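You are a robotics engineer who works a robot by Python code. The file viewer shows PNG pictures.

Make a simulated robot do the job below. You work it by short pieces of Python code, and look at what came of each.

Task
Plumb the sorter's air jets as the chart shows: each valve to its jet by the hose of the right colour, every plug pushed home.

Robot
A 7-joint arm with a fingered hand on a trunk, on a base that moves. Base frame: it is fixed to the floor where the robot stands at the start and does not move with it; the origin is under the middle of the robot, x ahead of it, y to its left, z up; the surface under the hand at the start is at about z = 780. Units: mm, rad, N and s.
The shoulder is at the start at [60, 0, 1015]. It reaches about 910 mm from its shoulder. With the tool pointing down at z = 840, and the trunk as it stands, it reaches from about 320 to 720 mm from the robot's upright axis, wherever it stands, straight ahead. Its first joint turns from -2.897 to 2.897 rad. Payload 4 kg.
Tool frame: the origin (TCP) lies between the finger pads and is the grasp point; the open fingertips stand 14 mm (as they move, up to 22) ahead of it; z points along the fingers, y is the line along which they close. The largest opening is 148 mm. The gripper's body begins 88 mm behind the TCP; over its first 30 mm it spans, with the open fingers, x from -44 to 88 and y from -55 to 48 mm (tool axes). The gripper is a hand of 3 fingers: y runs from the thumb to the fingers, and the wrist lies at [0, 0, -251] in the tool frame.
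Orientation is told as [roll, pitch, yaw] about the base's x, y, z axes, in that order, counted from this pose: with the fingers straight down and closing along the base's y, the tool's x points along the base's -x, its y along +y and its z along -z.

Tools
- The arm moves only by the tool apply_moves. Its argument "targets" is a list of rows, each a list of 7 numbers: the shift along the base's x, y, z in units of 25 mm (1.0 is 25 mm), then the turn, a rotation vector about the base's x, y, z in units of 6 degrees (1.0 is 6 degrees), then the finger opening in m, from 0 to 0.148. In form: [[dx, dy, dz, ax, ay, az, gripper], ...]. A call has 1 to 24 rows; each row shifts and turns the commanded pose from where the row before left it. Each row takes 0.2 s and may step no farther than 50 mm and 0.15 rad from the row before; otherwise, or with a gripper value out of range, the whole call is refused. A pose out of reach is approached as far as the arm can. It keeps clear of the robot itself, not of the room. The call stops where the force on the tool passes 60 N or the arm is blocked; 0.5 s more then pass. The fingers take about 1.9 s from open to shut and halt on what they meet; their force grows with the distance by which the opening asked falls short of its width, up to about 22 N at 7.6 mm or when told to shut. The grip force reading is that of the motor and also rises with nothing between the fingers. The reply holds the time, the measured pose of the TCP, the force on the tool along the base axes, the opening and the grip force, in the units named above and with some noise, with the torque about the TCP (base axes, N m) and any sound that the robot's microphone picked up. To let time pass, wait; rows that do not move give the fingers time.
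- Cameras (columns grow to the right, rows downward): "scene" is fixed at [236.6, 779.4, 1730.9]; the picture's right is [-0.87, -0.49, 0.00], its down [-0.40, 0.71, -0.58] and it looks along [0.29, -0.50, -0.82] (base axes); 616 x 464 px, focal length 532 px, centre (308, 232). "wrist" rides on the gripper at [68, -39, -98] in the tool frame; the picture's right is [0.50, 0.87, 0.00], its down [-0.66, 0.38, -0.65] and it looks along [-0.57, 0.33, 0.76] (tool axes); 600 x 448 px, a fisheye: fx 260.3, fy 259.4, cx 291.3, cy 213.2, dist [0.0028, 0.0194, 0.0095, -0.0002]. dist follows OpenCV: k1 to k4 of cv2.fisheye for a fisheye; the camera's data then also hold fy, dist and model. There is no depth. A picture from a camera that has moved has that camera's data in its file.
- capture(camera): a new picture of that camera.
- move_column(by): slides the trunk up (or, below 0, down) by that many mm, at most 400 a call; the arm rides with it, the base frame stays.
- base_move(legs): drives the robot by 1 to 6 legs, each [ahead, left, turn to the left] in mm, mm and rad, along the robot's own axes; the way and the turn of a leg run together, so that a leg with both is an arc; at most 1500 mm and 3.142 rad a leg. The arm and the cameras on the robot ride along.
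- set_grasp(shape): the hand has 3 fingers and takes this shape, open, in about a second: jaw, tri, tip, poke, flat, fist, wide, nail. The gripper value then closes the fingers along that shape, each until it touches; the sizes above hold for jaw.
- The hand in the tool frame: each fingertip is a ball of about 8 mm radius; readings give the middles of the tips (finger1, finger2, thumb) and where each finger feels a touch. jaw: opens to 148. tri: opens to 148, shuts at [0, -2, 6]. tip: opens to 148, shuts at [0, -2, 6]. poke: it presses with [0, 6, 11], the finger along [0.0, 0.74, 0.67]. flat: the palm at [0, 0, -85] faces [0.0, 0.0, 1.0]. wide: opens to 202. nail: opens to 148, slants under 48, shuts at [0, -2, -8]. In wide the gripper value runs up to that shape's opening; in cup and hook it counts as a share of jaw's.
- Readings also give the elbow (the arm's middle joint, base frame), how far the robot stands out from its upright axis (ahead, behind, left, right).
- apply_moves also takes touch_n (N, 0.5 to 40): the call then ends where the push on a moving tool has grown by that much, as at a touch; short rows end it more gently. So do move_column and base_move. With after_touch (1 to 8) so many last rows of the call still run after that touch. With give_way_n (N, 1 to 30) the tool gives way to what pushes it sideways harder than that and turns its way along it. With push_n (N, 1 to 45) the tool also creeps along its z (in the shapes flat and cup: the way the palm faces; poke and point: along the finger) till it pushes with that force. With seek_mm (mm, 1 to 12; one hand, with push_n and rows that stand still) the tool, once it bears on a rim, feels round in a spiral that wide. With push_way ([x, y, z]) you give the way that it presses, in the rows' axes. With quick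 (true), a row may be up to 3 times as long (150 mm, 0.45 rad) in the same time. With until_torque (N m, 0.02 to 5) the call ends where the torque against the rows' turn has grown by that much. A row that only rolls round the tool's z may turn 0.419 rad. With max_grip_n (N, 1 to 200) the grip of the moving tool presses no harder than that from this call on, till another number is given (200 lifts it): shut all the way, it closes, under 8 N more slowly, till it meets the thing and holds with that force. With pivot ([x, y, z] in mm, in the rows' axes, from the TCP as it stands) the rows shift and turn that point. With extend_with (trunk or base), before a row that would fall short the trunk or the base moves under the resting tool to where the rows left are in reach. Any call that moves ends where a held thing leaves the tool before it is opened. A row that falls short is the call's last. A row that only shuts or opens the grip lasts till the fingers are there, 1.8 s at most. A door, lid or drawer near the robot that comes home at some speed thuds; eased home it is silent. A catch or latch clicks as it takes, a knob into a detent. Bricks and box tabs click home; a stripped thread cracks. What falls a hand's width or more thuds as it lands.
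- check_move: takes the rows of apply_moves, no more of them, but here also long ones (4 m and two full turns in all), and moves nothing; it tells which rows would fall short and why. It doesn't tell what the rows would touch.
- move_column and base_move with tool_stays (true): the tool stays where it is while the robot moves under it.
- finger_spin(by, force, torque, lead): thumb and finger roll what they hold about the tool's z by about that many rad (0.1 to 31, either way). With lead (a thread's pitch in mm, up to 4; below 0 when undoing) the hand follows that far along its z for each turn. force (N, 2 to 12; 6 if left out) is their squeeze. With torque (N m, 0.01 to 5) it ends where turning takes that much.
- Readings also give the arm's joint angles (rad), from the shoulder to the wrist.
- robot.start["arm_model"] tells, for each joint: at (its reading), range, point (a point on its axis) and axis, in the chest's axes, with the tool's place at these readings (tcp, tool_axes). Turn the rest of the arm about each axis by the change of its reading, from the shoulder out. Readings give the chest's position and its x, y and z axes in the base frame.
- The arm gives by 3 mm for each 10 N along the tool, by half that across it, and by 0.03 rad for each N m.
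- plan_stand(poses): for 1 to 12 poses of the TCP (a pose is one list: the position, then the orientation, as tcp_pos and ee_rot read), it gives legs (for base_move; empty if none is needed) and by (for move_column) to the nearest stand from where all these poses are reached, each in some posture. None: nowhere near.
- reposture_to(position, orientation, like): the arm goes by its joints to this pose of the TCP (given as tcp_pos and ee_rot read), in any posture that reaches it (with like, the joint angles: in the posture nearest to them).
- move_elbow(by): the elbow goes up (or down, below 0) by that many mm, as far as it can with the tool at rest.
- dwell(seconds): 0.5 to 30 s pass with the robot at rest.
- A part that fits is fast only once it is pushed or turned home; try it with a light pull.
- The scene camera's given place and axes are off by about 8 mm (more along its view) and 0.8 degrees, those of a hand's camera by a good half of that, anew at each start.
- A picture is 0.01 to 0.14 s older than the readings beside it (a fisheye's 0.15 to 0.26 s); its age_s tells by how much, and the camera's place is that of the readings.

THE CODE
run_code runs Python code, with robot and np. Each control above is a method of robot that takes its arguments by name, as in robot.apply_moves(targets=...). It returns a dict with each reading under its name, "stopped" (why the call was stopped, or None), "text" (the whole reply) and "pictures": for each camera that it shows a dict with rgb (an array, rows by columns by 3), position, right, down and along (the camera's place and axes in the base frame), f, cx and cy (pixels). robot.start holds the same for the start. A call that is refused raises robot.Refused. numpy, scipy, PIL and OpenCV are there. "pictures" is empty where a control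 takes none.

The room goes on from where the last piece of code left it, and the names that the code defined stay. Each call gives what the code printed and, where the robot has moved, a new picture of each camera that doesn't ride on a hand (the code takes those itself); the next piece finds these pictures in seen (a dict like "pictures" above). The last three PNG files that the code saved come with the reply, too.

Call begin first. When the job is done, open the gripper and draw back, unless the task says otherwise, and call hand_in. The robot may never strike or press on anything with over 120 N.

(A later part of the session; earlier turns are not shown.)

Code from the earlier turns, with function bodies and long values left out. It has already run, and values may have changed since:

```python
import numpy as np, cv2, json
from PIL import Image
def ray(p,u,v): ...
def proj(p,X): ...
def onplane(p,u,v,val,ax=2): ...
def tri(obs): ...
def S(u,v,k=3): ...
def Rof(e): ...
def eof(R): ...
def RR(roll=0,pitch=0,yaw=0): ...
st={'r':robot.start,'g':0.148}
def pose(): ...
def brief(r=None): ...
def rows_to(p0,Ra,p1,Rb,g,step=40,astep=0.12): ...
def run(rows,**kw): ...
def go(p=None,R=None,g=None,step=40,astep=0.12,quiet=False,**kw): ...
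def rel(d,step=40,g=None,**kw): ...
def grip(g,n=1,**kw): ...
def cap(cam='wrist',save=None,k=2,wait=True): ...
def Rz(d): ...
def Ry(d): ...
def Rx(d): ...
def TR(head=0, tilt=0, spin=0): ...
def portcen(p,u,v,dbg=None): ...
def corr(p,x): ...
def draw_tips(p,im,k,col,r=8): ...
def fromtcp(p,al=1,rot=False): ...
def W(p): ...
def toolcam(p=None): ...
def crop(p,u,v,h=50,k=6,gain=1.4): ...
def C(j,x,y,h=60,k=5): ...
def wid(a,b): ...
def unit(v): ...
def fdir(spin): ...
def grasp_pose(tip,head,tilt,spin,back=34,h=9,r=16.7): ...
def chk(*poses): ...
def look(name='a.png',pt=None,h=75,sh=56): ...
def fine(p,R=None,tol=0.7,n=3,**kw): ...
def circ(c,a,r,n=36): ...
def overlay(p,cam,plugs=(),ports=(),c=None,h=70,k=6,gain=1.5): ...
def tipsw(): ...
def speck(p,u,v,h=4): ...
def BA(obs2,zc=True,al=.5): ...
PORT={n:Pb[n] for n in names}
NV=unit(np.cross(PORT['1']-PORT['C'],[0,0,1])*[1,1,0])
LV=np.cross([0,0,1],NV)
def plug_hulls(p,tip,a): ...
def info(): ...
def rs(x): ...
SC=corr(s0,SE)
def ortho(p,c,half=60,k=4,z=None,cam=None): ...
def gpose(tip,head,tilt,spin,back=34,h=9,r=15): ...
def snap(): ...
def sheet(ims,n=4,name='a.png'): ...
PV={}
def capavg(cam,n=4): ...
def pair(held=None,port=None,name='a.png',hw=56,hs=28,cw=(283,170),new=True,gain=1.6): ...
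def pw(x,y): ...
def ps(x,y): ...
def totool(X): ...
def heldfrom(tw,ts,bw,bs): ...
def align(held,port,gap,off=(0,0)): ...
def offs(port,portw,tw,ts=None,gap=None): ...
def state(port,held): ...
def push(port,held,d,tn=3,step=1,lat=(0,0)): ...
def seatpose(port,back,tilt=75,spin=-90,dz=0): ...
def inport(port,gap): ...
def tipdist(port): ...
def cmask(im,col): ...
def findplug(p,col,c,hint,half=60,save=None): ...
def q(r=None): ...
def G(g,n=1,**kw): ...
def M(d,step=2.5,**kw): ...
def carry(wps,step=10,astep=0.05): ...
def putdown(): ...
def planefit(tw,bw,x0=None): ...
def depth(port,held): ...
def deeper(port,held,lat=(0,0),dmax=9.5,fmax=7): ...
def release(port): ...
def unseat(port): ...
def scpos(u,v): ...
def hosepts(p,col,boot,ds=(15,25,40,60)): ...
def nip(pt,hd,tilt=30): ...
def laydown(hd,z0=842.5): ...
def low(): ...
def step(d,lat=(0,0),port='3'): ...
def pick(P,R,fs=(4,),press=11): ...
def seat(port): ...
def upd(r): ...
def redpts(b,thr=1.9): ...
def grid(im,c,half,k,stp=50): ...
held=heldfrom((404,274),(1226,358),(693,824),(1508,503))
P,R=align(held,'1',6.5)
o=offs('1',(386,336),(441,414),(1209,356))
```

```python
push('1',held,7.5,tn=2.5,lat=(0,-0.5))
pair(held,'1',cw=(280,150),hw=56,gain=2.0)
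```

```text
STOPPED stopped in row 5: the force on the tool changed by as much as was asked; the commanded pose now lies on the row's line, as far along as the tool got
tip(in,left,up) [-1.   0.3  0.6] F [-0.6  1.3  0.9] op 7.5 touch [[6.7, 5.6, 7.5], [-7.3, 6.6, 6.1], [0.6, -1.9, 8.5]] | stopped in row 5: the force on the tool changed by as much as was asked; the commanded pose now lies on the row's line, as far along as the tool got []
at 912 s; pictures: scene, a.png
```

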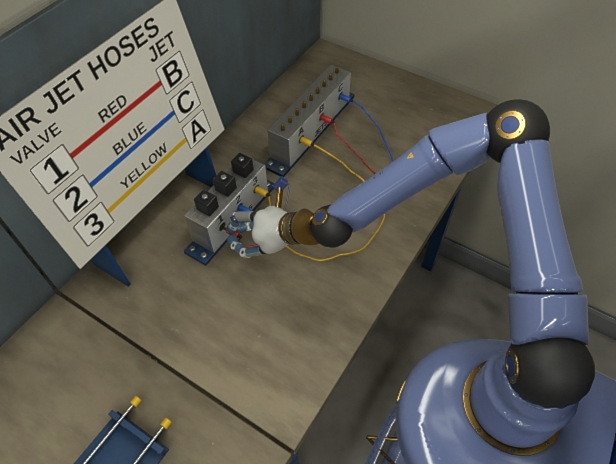

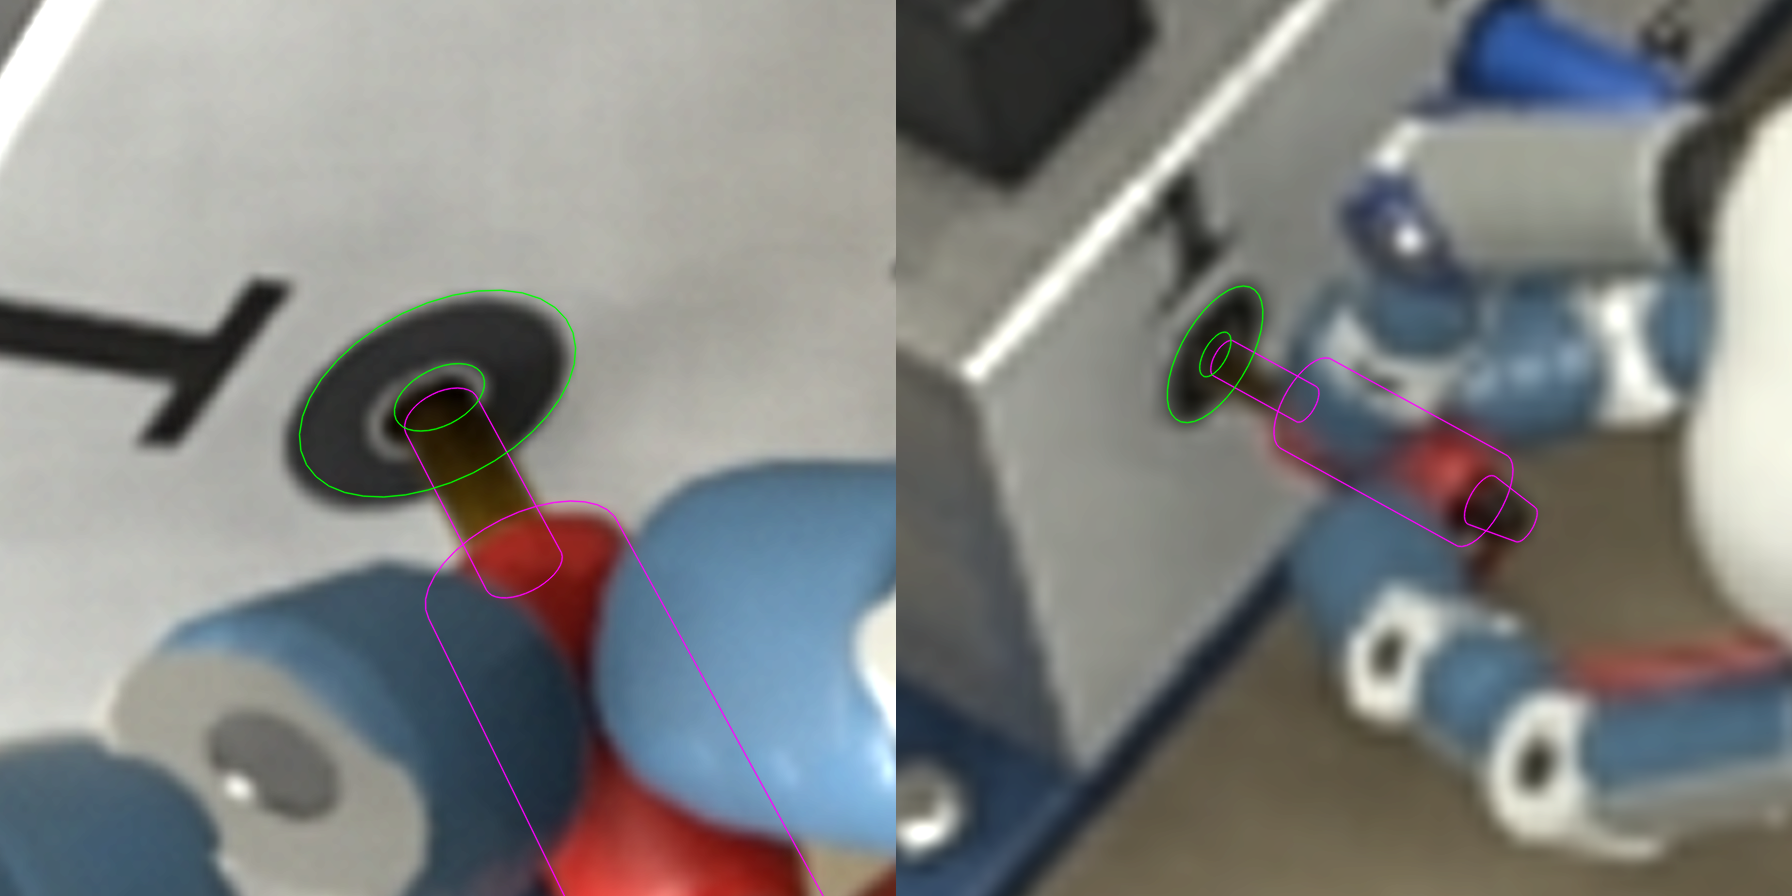

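```python
a=PV['a']; b=PV['b']
def gam(im,g=0.5): return (255*(im/255.)**g).astype(np.uint8)
A=gam(crop(a,279,147,h=22,k=20,gain=1.0),0.4); c=proj(SC,PORT['1']); B=gam(crop(b,c[0]+2,c[1]+1,h=11,k=40,gain=1.0),0.5)
Image.fromarray(np.hstack([A,B])).save('a.png')
cam=PV['camw']
for n,d in (('left',LV),('up',np.array([0,0,1.])),('in',NV)):
    print(n,(proj(cam,PORT['1']+d)-proj(cam,PORT['1']))*20,(proj(SC,PORT['1']+d)-c)*40)
```

```text
left [-21.   25.7] [-11.9  13.2]
up [-28.4  -5.4] [ -2.7 -11.4]
in [-14.4 -26.6] [-15.3  -8.3]
at 912 s; pictures: a.png
```

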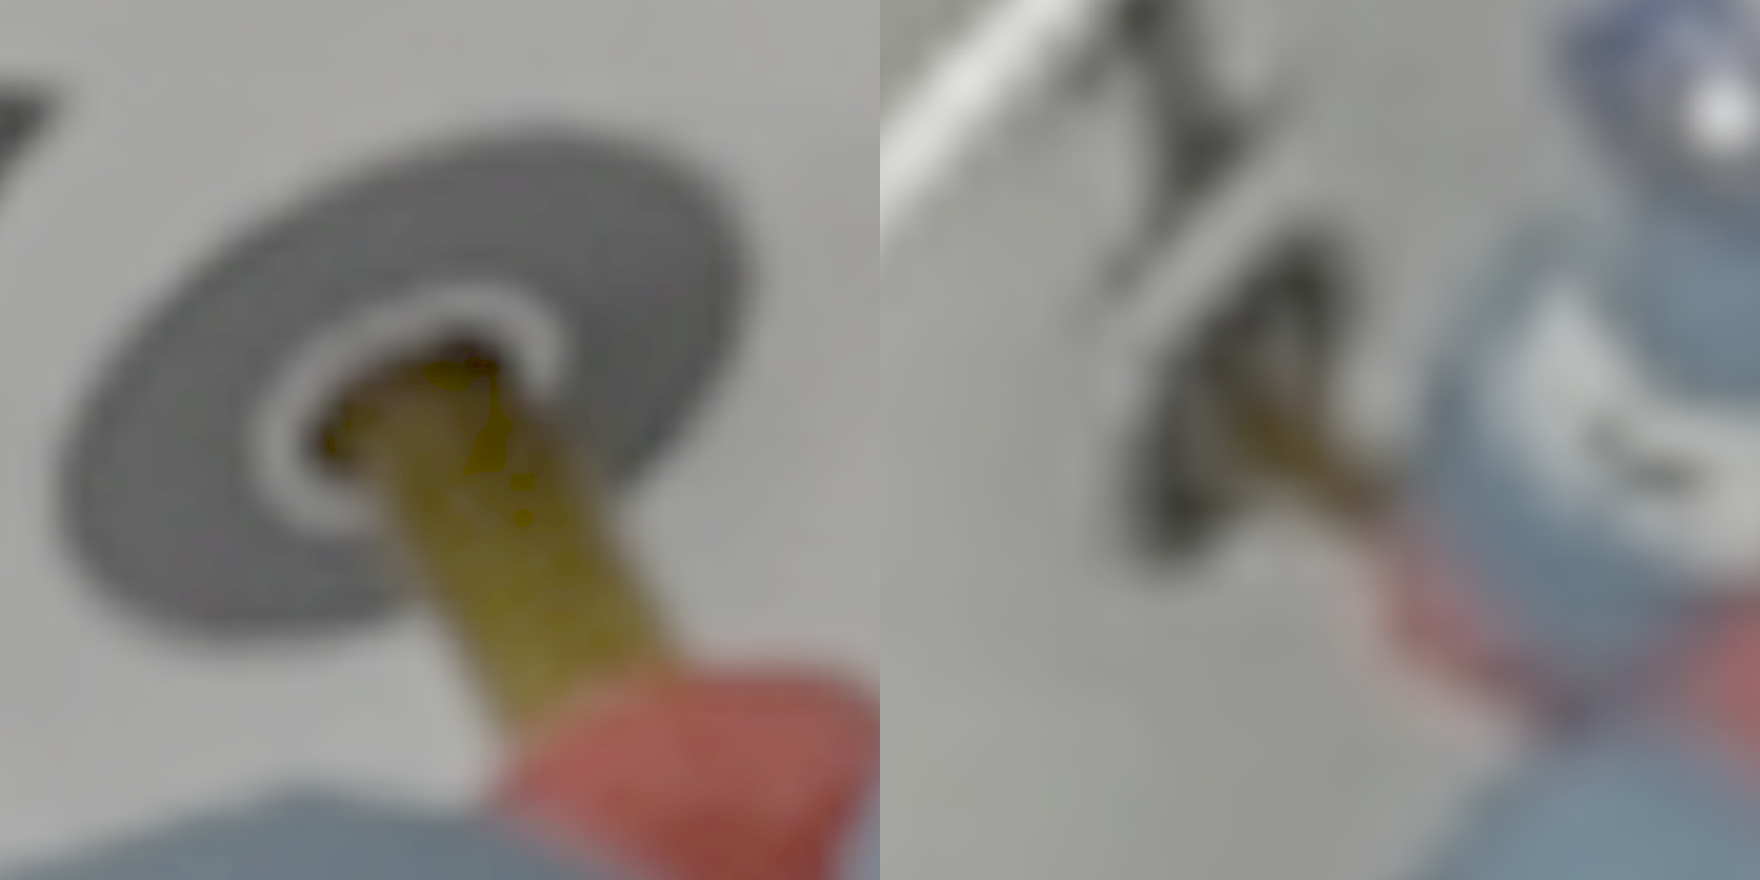

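```python
push('1',held,-1.0,tn=4,lat=(0.3,1.0))
push('1',held,5.5,tn=2.5)
pair(held,'1',cw=(280,150),hw=56,gain=2.0)
```

```text
tip(in,left,up) [-0.8  1.2  1.5] F [-0.2  0.2  0.3] op 6.6 touch [[7.0, 5.9, 7.8], [-6.9, 7.2, 6.3], [1.3, -0.8, 8.1]] | None []
STOPPED stopped in row 4: the force on the tool changed by as much as was asked; the commanded pose now lies on the row's line, as far along as the tool got
tip(in,left,up) [ 0.1 -0.7  2.5] F [-0.8 -0.   0. ] op 6.4 touch [[7.4, 5.9, 6.9], [-6.8, 5.9, 5.5], [0.2, 0.3, 7.8]] | stopped in row 4: the force on the tool changed by as much as was asked; the commanded pose now lies on the row's line, as far along as the tool got []
at 915 s; pictures: scene, a.png
```

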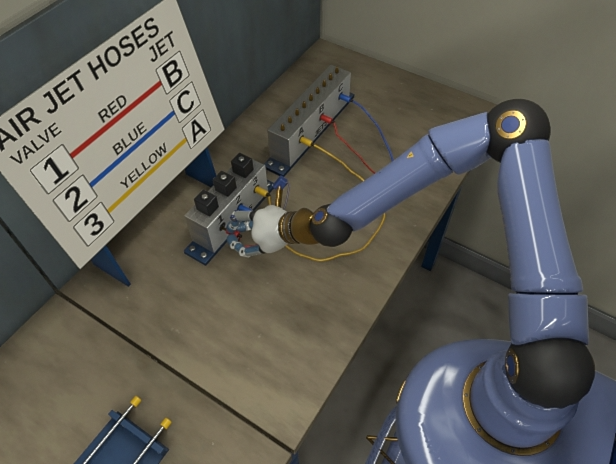

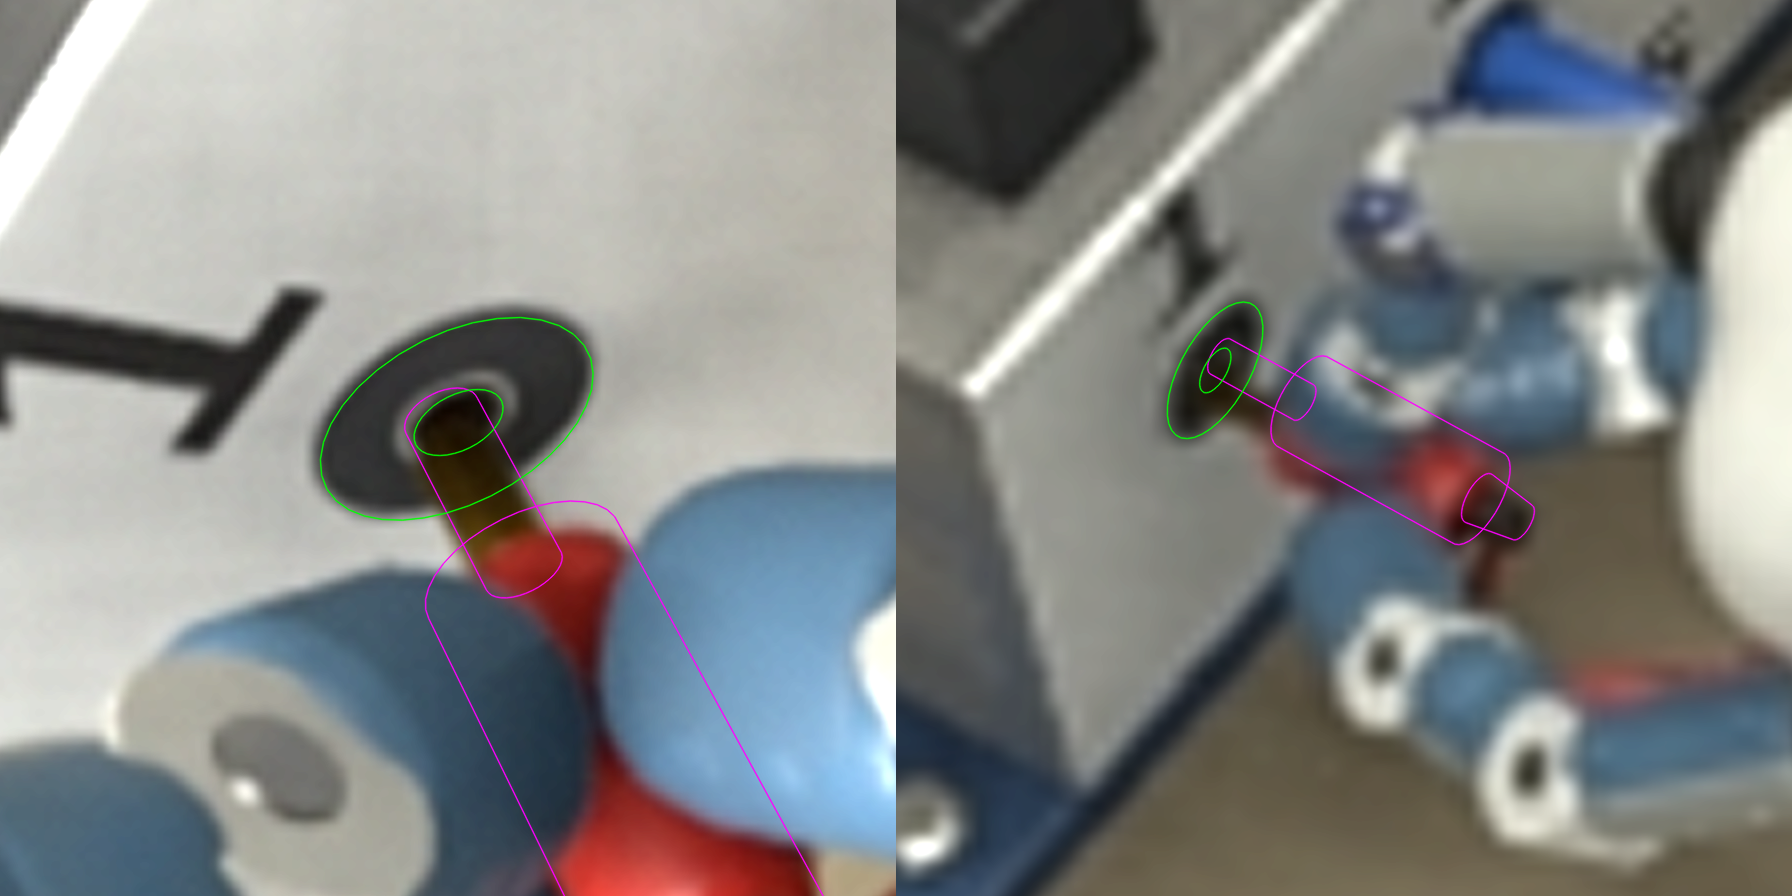

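```python
a=PV['a']; b=PV['b']
A=gam(crop(a,281,148,h=22,k=20,gain=1.0),0.4); c=proj(SC,PORT['1']); B=gam(crop(b,c[0]+2,c[1]+1,h=11,k=40,gain=1.0),0.5)
Image.fromarray(np.hstack([A,B])).save('b.png')
pair(None,'1',cw=(290,175),hw=64,gain=2.0,new=False)
```

```text
at 915 s; pictures: b.png, a.png
```

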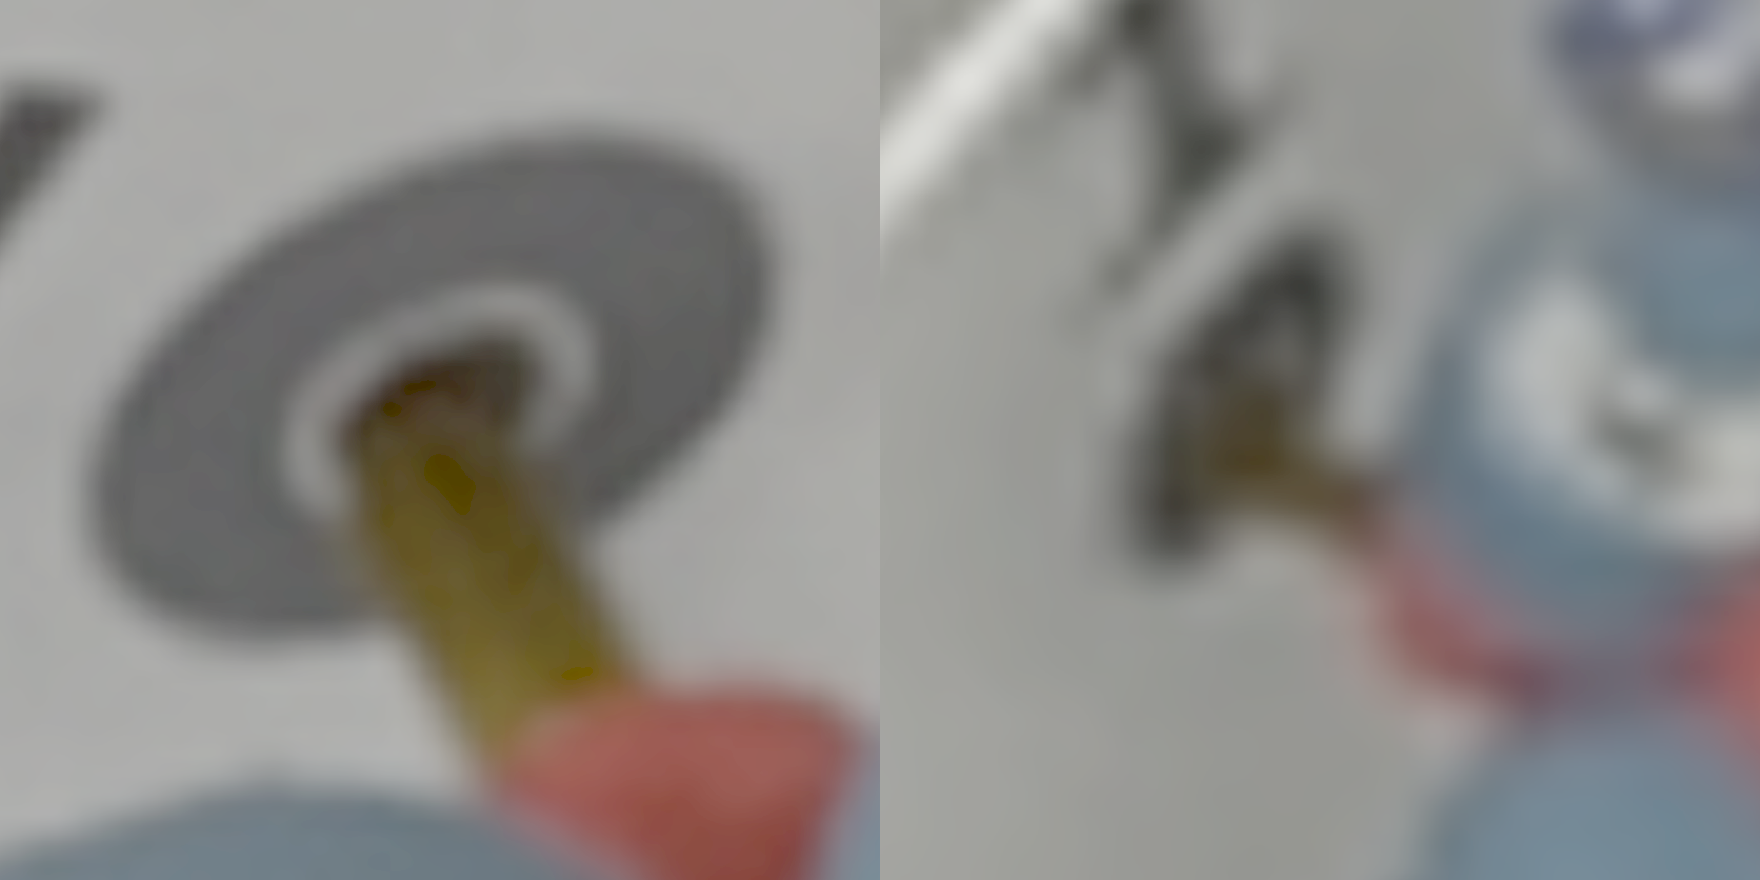

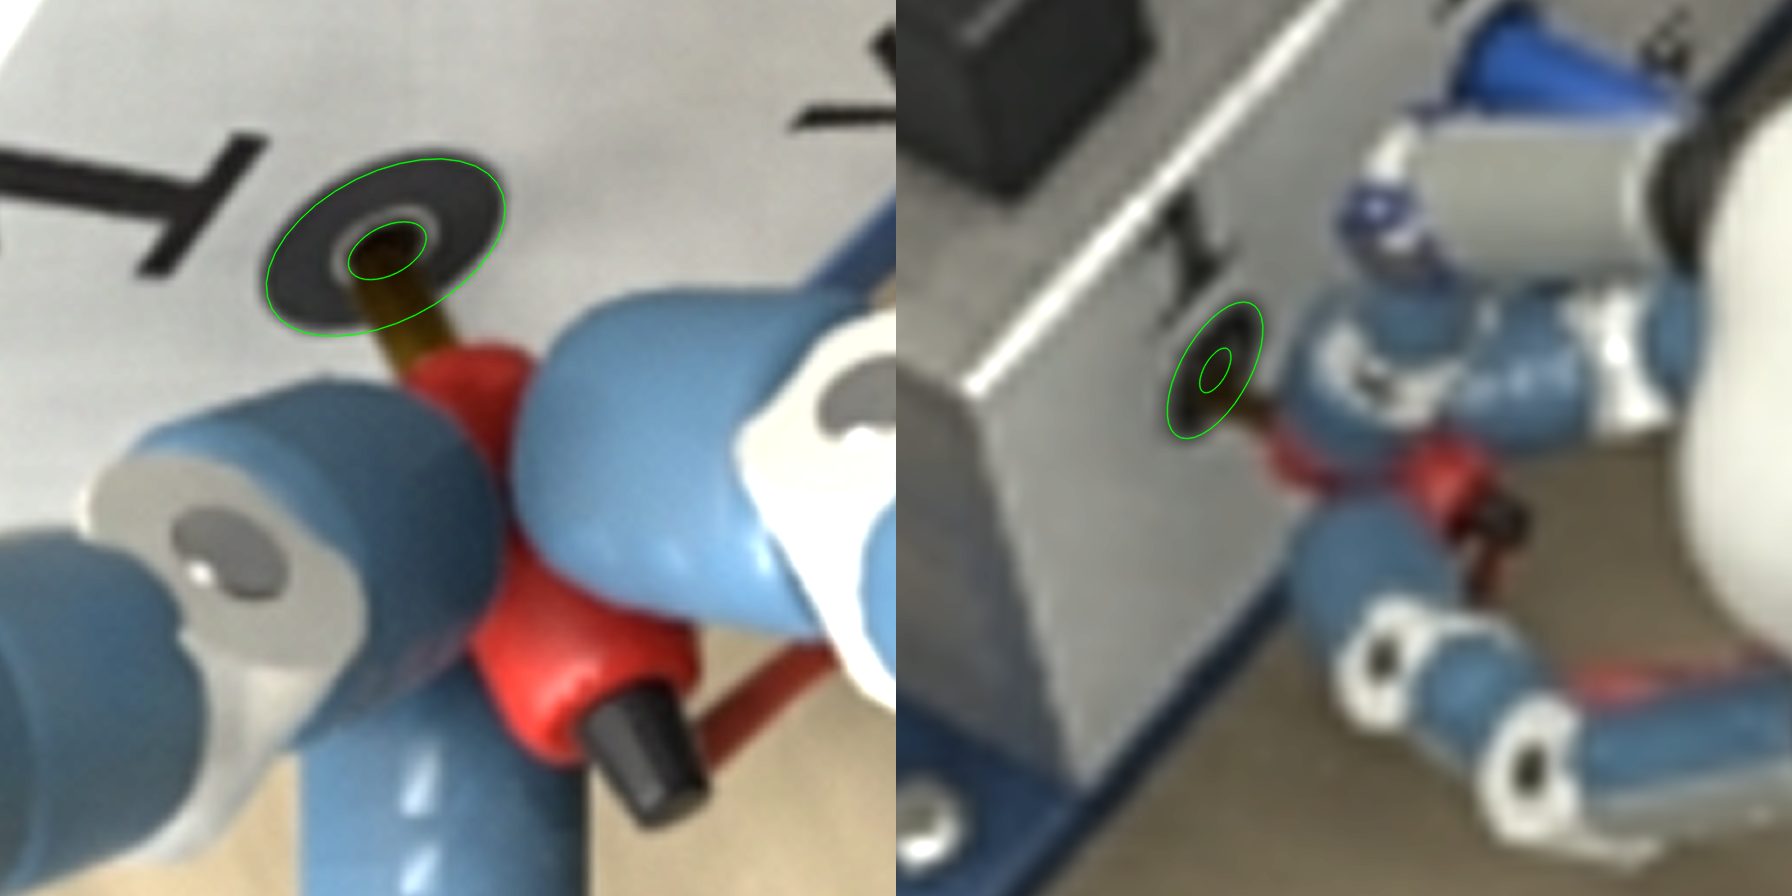

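```python
push('1',held,-5,tn=6,step=1.5)
pair(held,'1',cw=(290,172),hw=64,gain=2.0)
def zoom(port,cw=None):
    a=PV['a']; b=PV['b']; cam=PV['camw']; c0=np.round(proj(cam,PORT[port]))+[2,4]
    A=gam(crop(a,c0[0],c0[1],h=22,k=20,gain=1.0),0.4); c=proj(SC,PORT[port]); B=gam(crop(b,c[0]+2,c[1]+1,h=11,k=40,gain=1.0),0.5)
    Image.fromarray(np.hstack([A,B])).save('b.png')
zoom('1')
```

```text
tip(in,left,up) [-5.7 -0.3  0.8] F [ 0.2 -0.8 -0.1] op 5.1 touch [[5.1, 6.1, 8.2], [-7.0, 7.0, 6.6], [0.1, -0.3, 8.1]] | None []
at 917 s; pictures: scene, a.png, b.png
```

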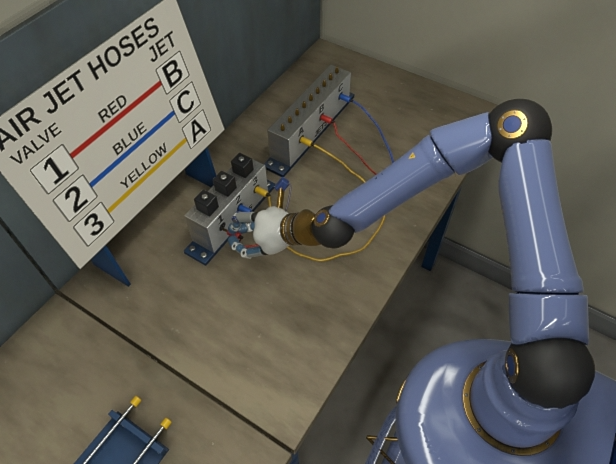

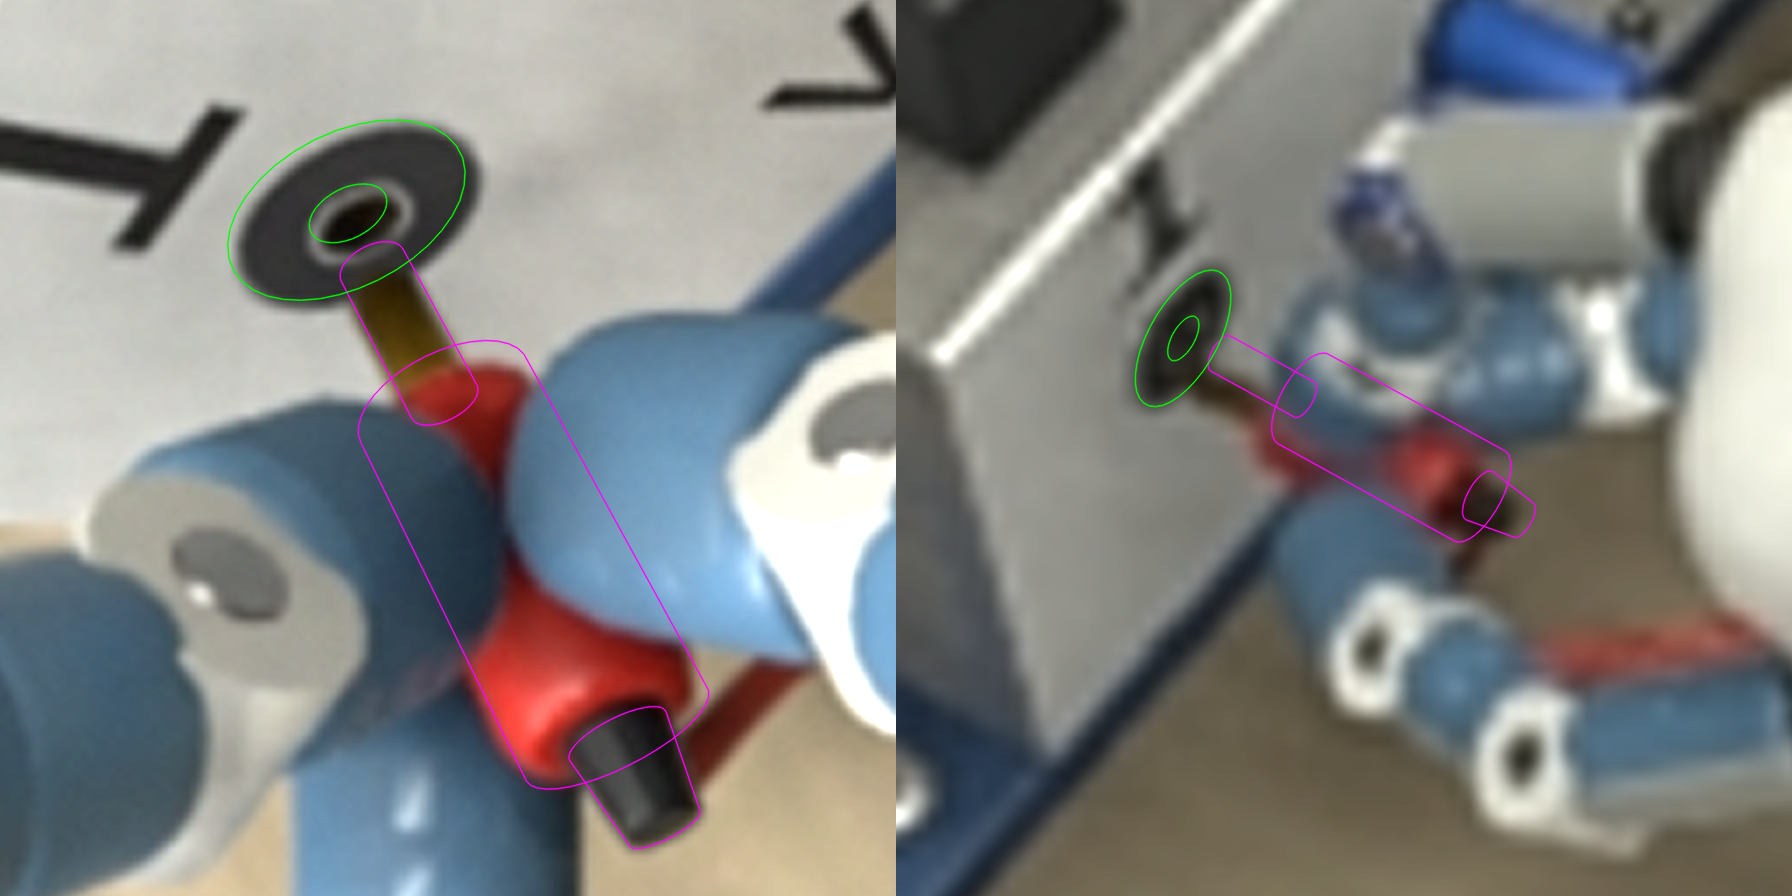

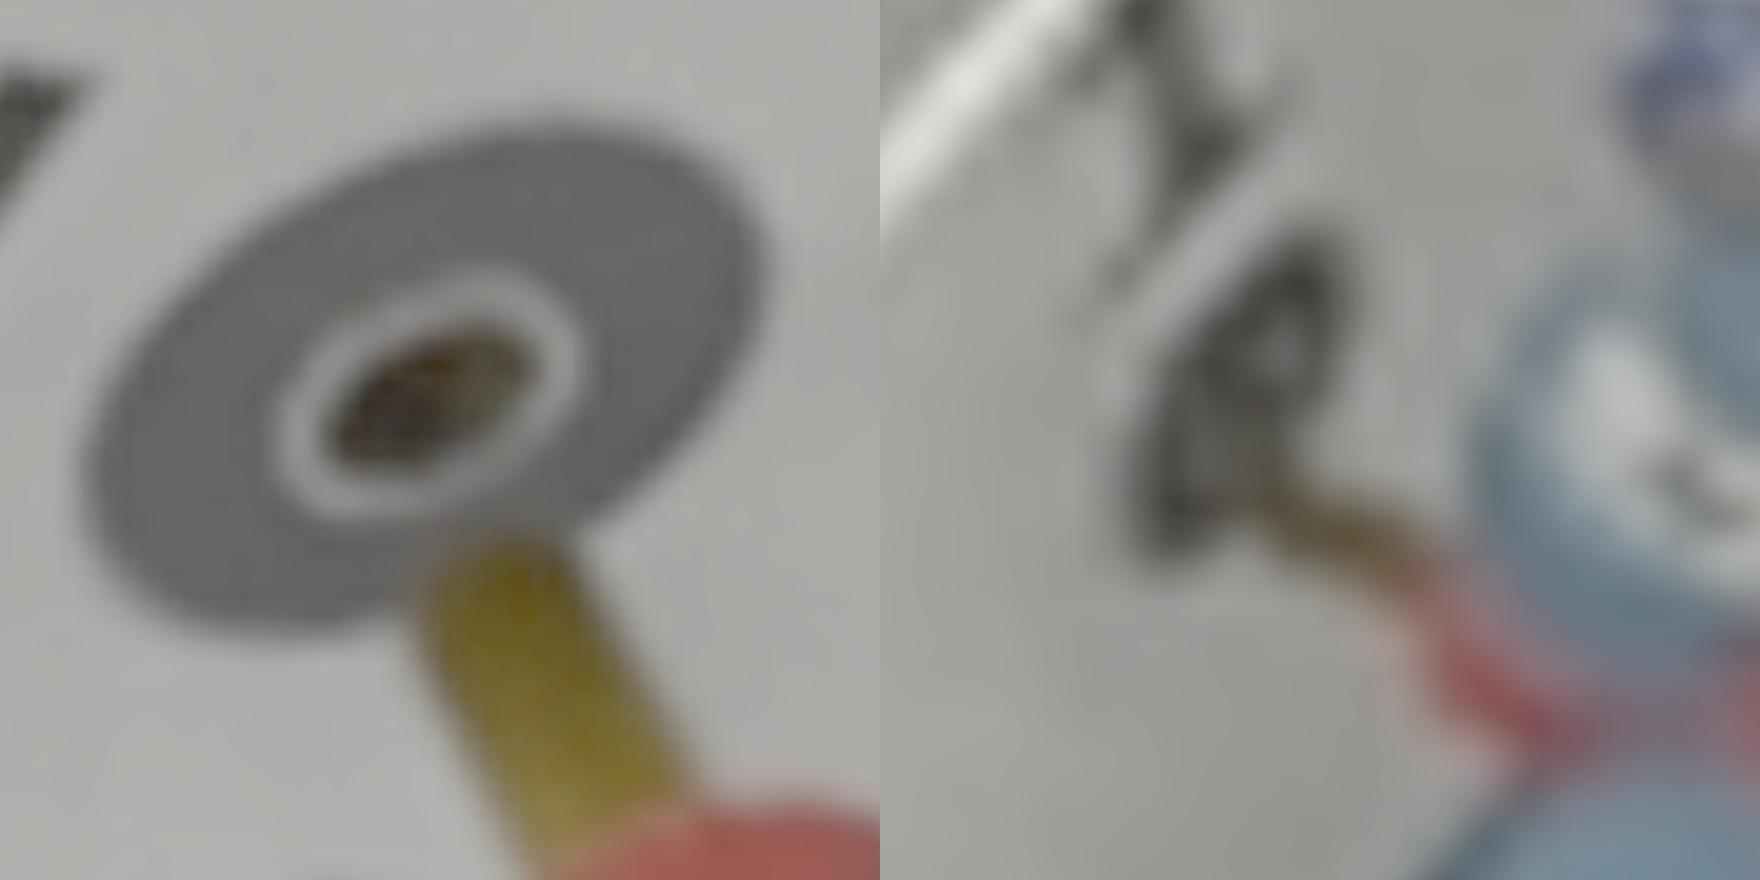

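```python
def solve(port,dw,ds):
    cam=PV['camw']; c=proj(SC,PORT[port])
    J=np.array([np.r_[(proj(cam,PORT[port]+d)-proj(cam,PORT[port]))*20,(proj(SC,PORT[port]+d)-c)*40] for d in (NV,LV,np.array([0,0,1.]))]).T
    w=np.array([2,2,1,1.]); x=np.linalg.lstsq(J*w[:,None],np.r_[dw,ds]*w,rcond=None)[0]; print('in,left,up',x,'res',J@x-np.r_[dw,ds]); return x
o=solve('1',(69,195),(35,97))
h2=heldfrom((380,286),(1198,380),(663,820),(1494,513))
pair(h2,'1',cw=(290,172),hw=64,gain=2.0,new=False)
```

```text
in,left,up [-4.2  2.8 -2.4] res [-0.3 -0.4  2.2  3.4]
tip [702.2 306.8 839.5] [array([-0.3, -0.4]), array([0.1, 0.1])] boot [654.1 307.6 842.7] [array([-2.5, -2.4]), array([0.6, 0.4])] len 48.20366750494591
tool tip [ 3.1 -9.8 37.6] boot [-1.5 14.  -4. ] axis [0.097, -0.494, 0.864] head -0.9 elev -3.8
at 917 s; pictures: a.png
```

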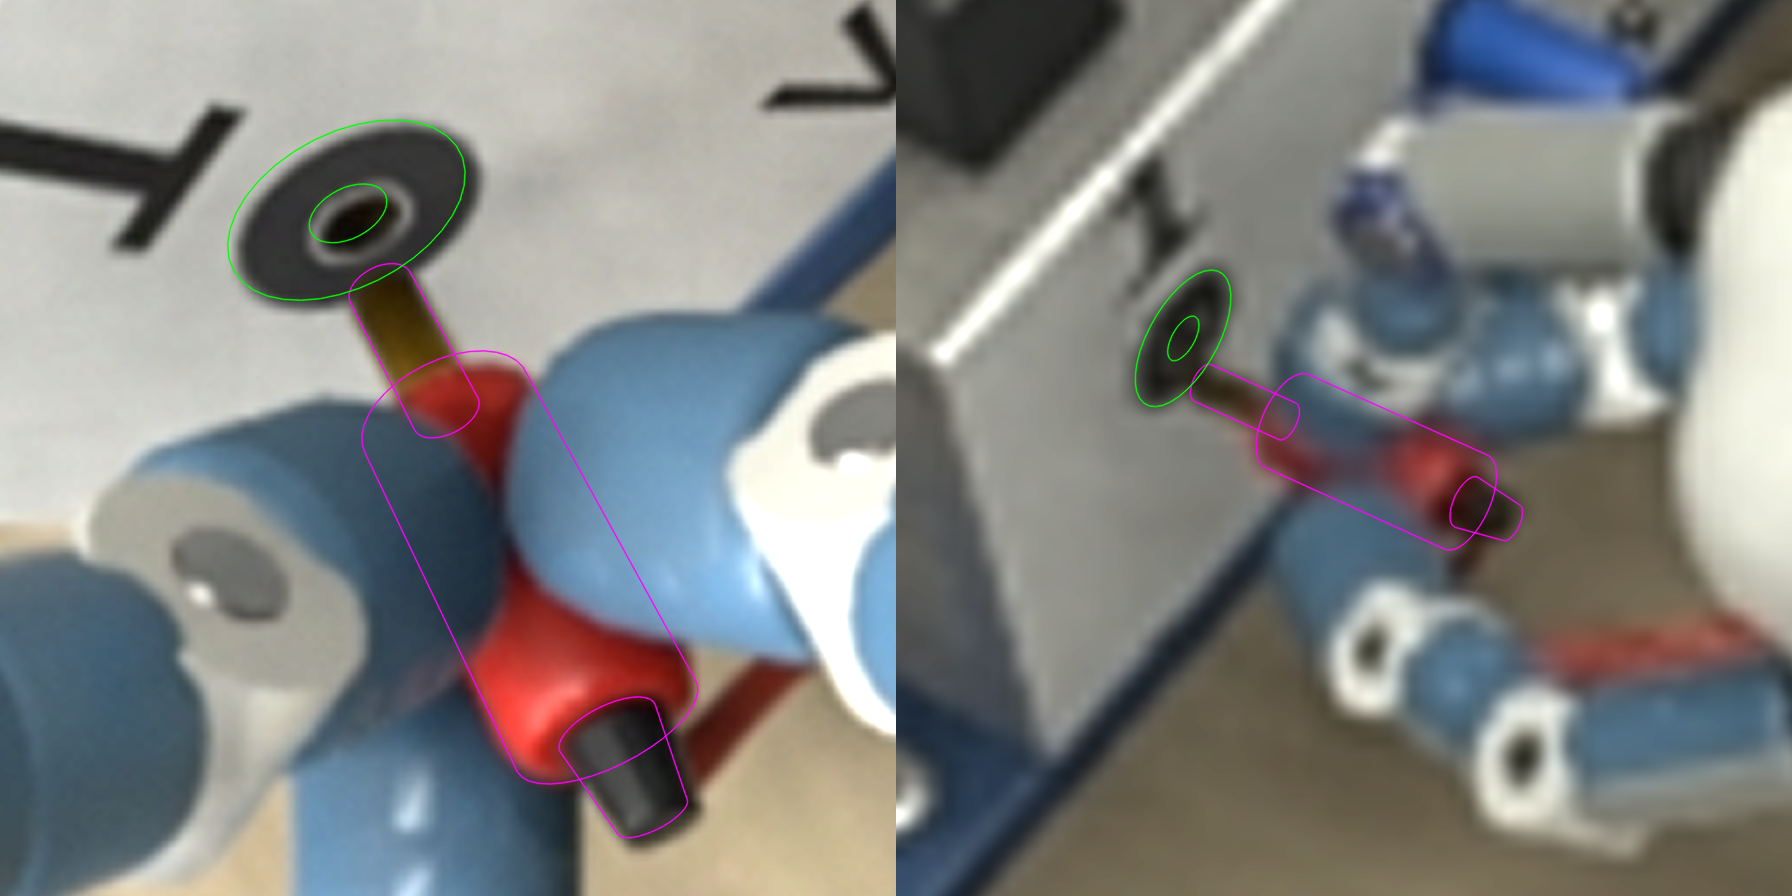

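```python
held=h2
P,R=align(held,'1',7); chk((P,R),align(held,'1',-9))
go(P,R,step=2,astep=0.025,quiet=True); q()
P,R=align(held,'1',4); go(P,R,step=1.5,astep=0.04,quiet=True,touch_n=2.5); state('1',held); print(st['r']['joint angles'])
pair(held,'1',cw=(290,172),hw=64,gain=2.0); zoom('1')
```

```text
2 rows: every row is in reach
fingertips at the last pose, as now bent (base frame): [[683.0, 294.0, 846.0], [682.0, 319.0, 846.0], [685.0, 306.0, 857.0]]
 p [663.7, 306.4, 853.4] F [-0.3, 0.3, 0.1] op 5.1 gf 3.5 tips [[11.3, 4.9, 6.9], [-13.2, 4.6, 6.9], [0.1, -6.1, 3.6]] touch-tip [[-6.0, 0.7, 1.7], [6.1, 2.8, -0.4], None] None
tip(in,left,up) [-6.4 -0.3  2.7] F [-0.2  0.4 -0.5] op 5.1 touch [[5.9, 5.4, 8.0], [-7.0, 6.2, 7.1], None] | None []
[1.114, 1.101, 1.126, 2.145, -2.808, 0.709, -1.248]
at 919 s; pictures: scene, a.png, b.png
```

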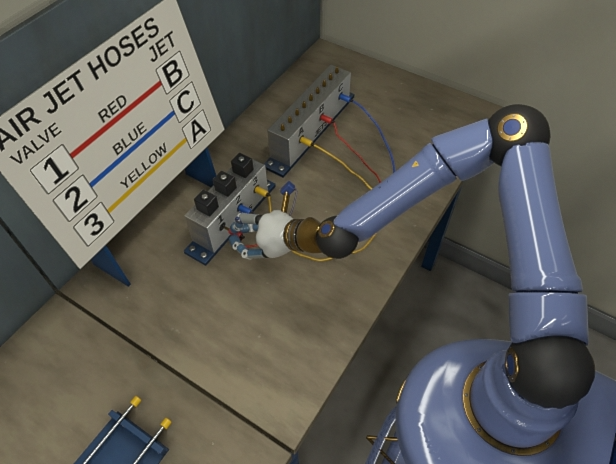

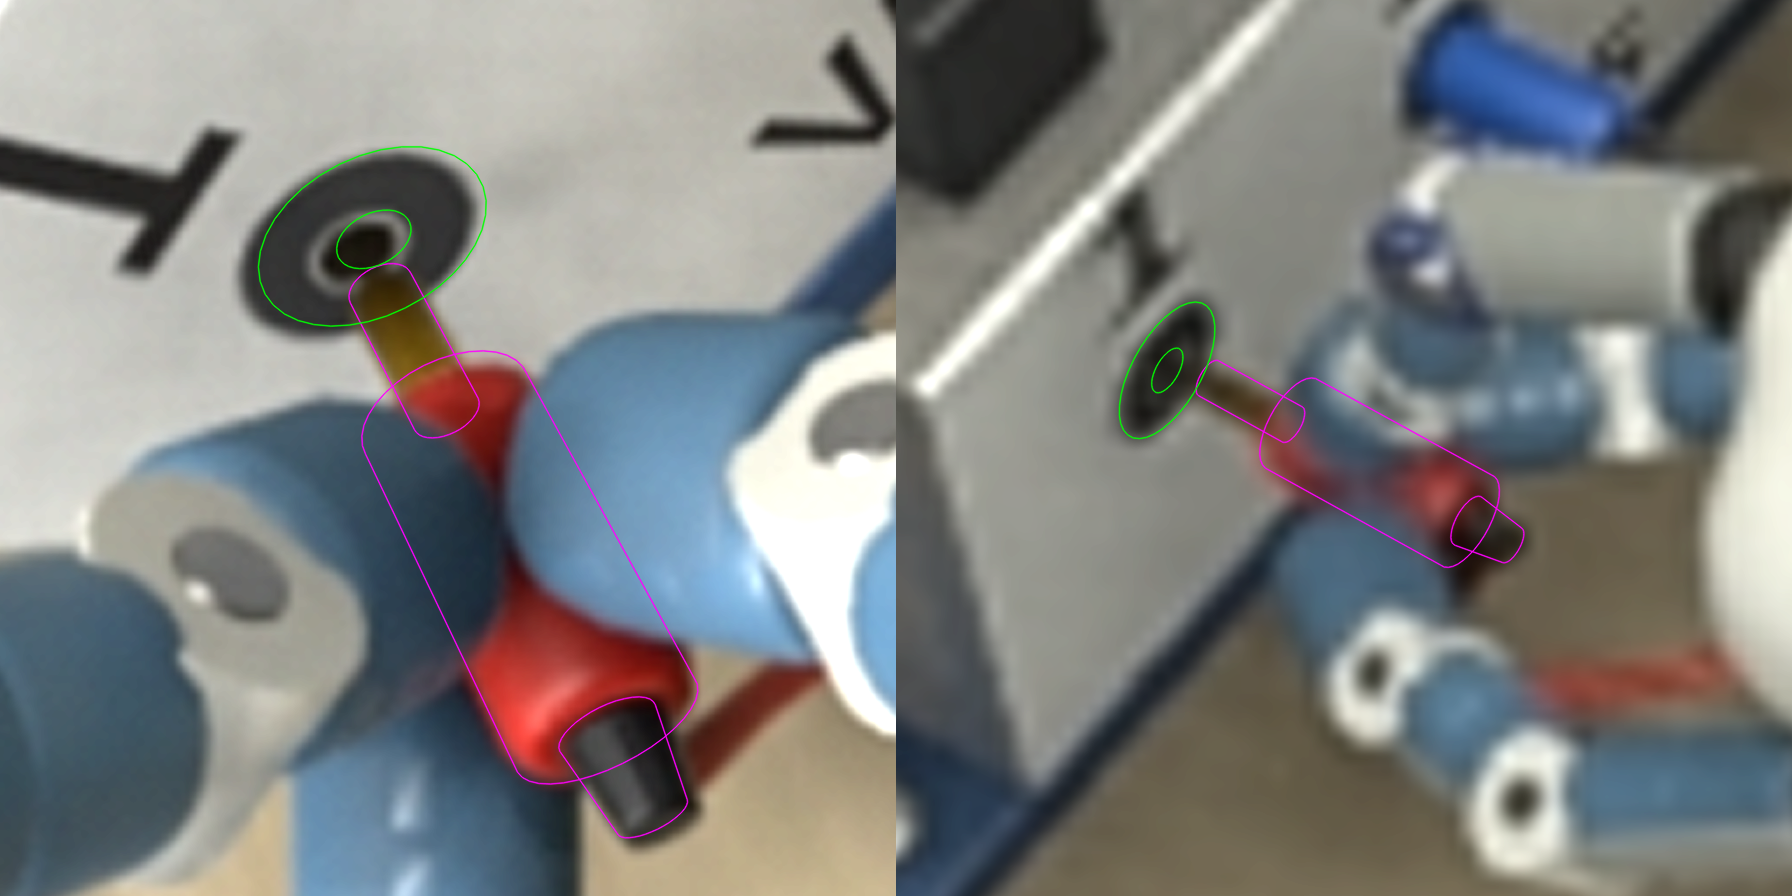

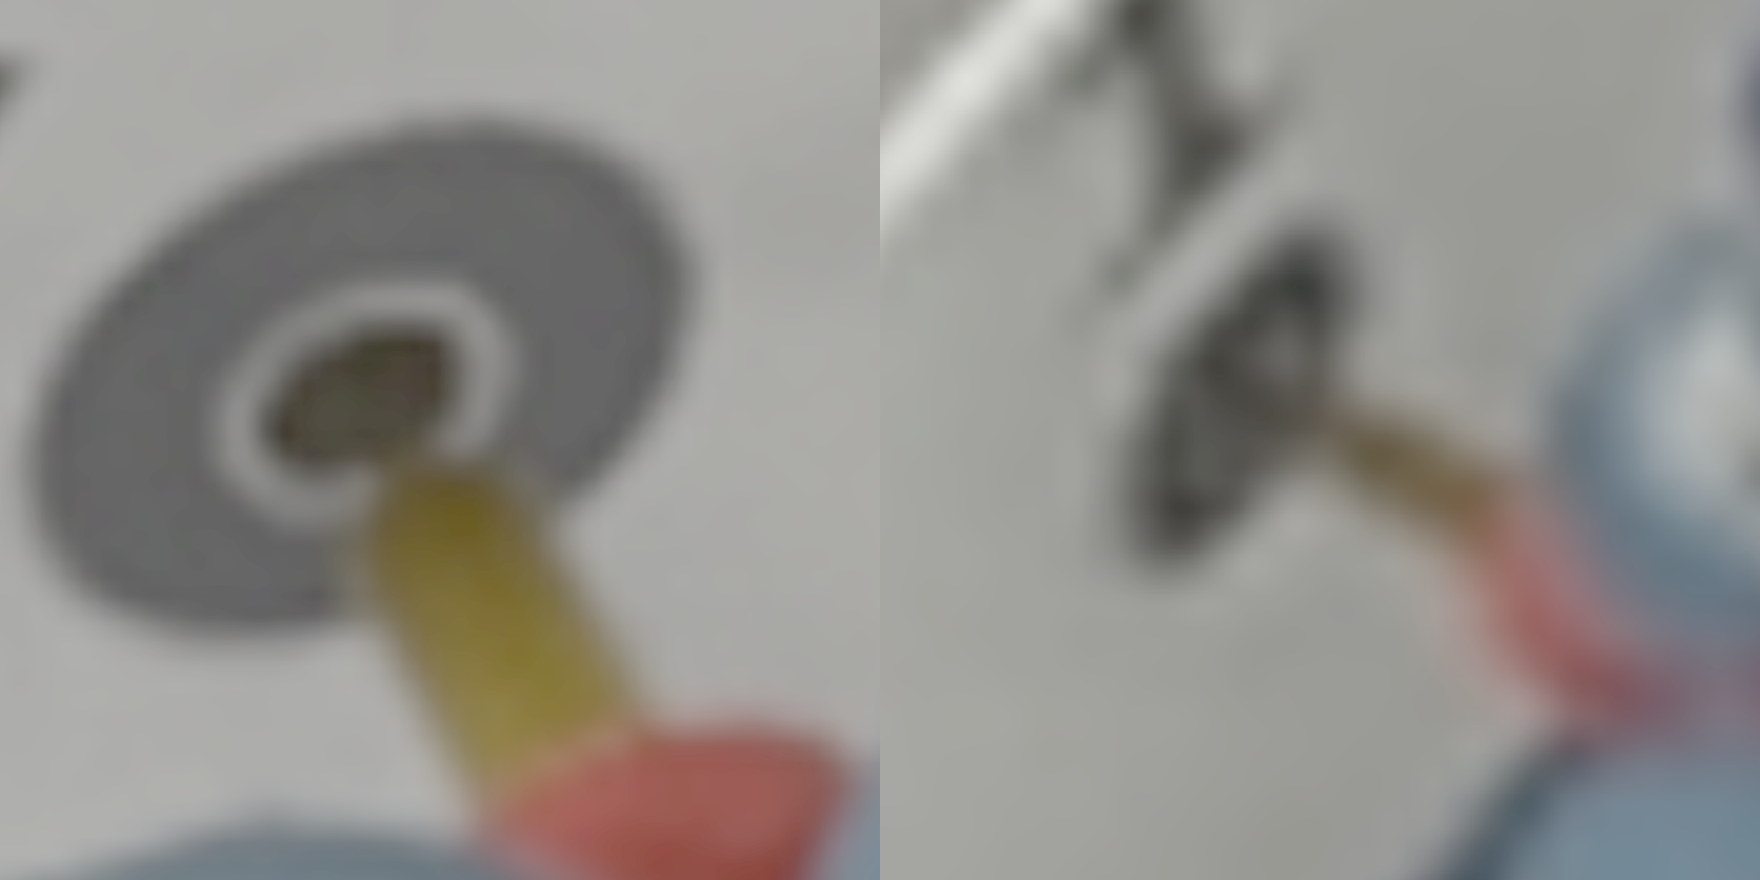

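```python
o=solve('1',(82,125),(85,30))
push('1',held,-o[0]-2,tn=2.5,step=1,lat=(-o[1],-o[2]))
pair(held,'1',cw=(290,172),hw=64,gain=2.0); zoom('1')
```

```text
in,left,up [-5.7 -0.4 -0.1] res [-1.1 -1.8  7.1 13.3]
tip(in,left,up) [-2.5 -0.9 -0.2] F [-0.5  1.   0.8] op 5.1 touch [[7.0, 6.6, 8.0], [-7.1, 6.7, 7.0], None] | None []
at 921 s; pictures: scene, a.png, b.png
```

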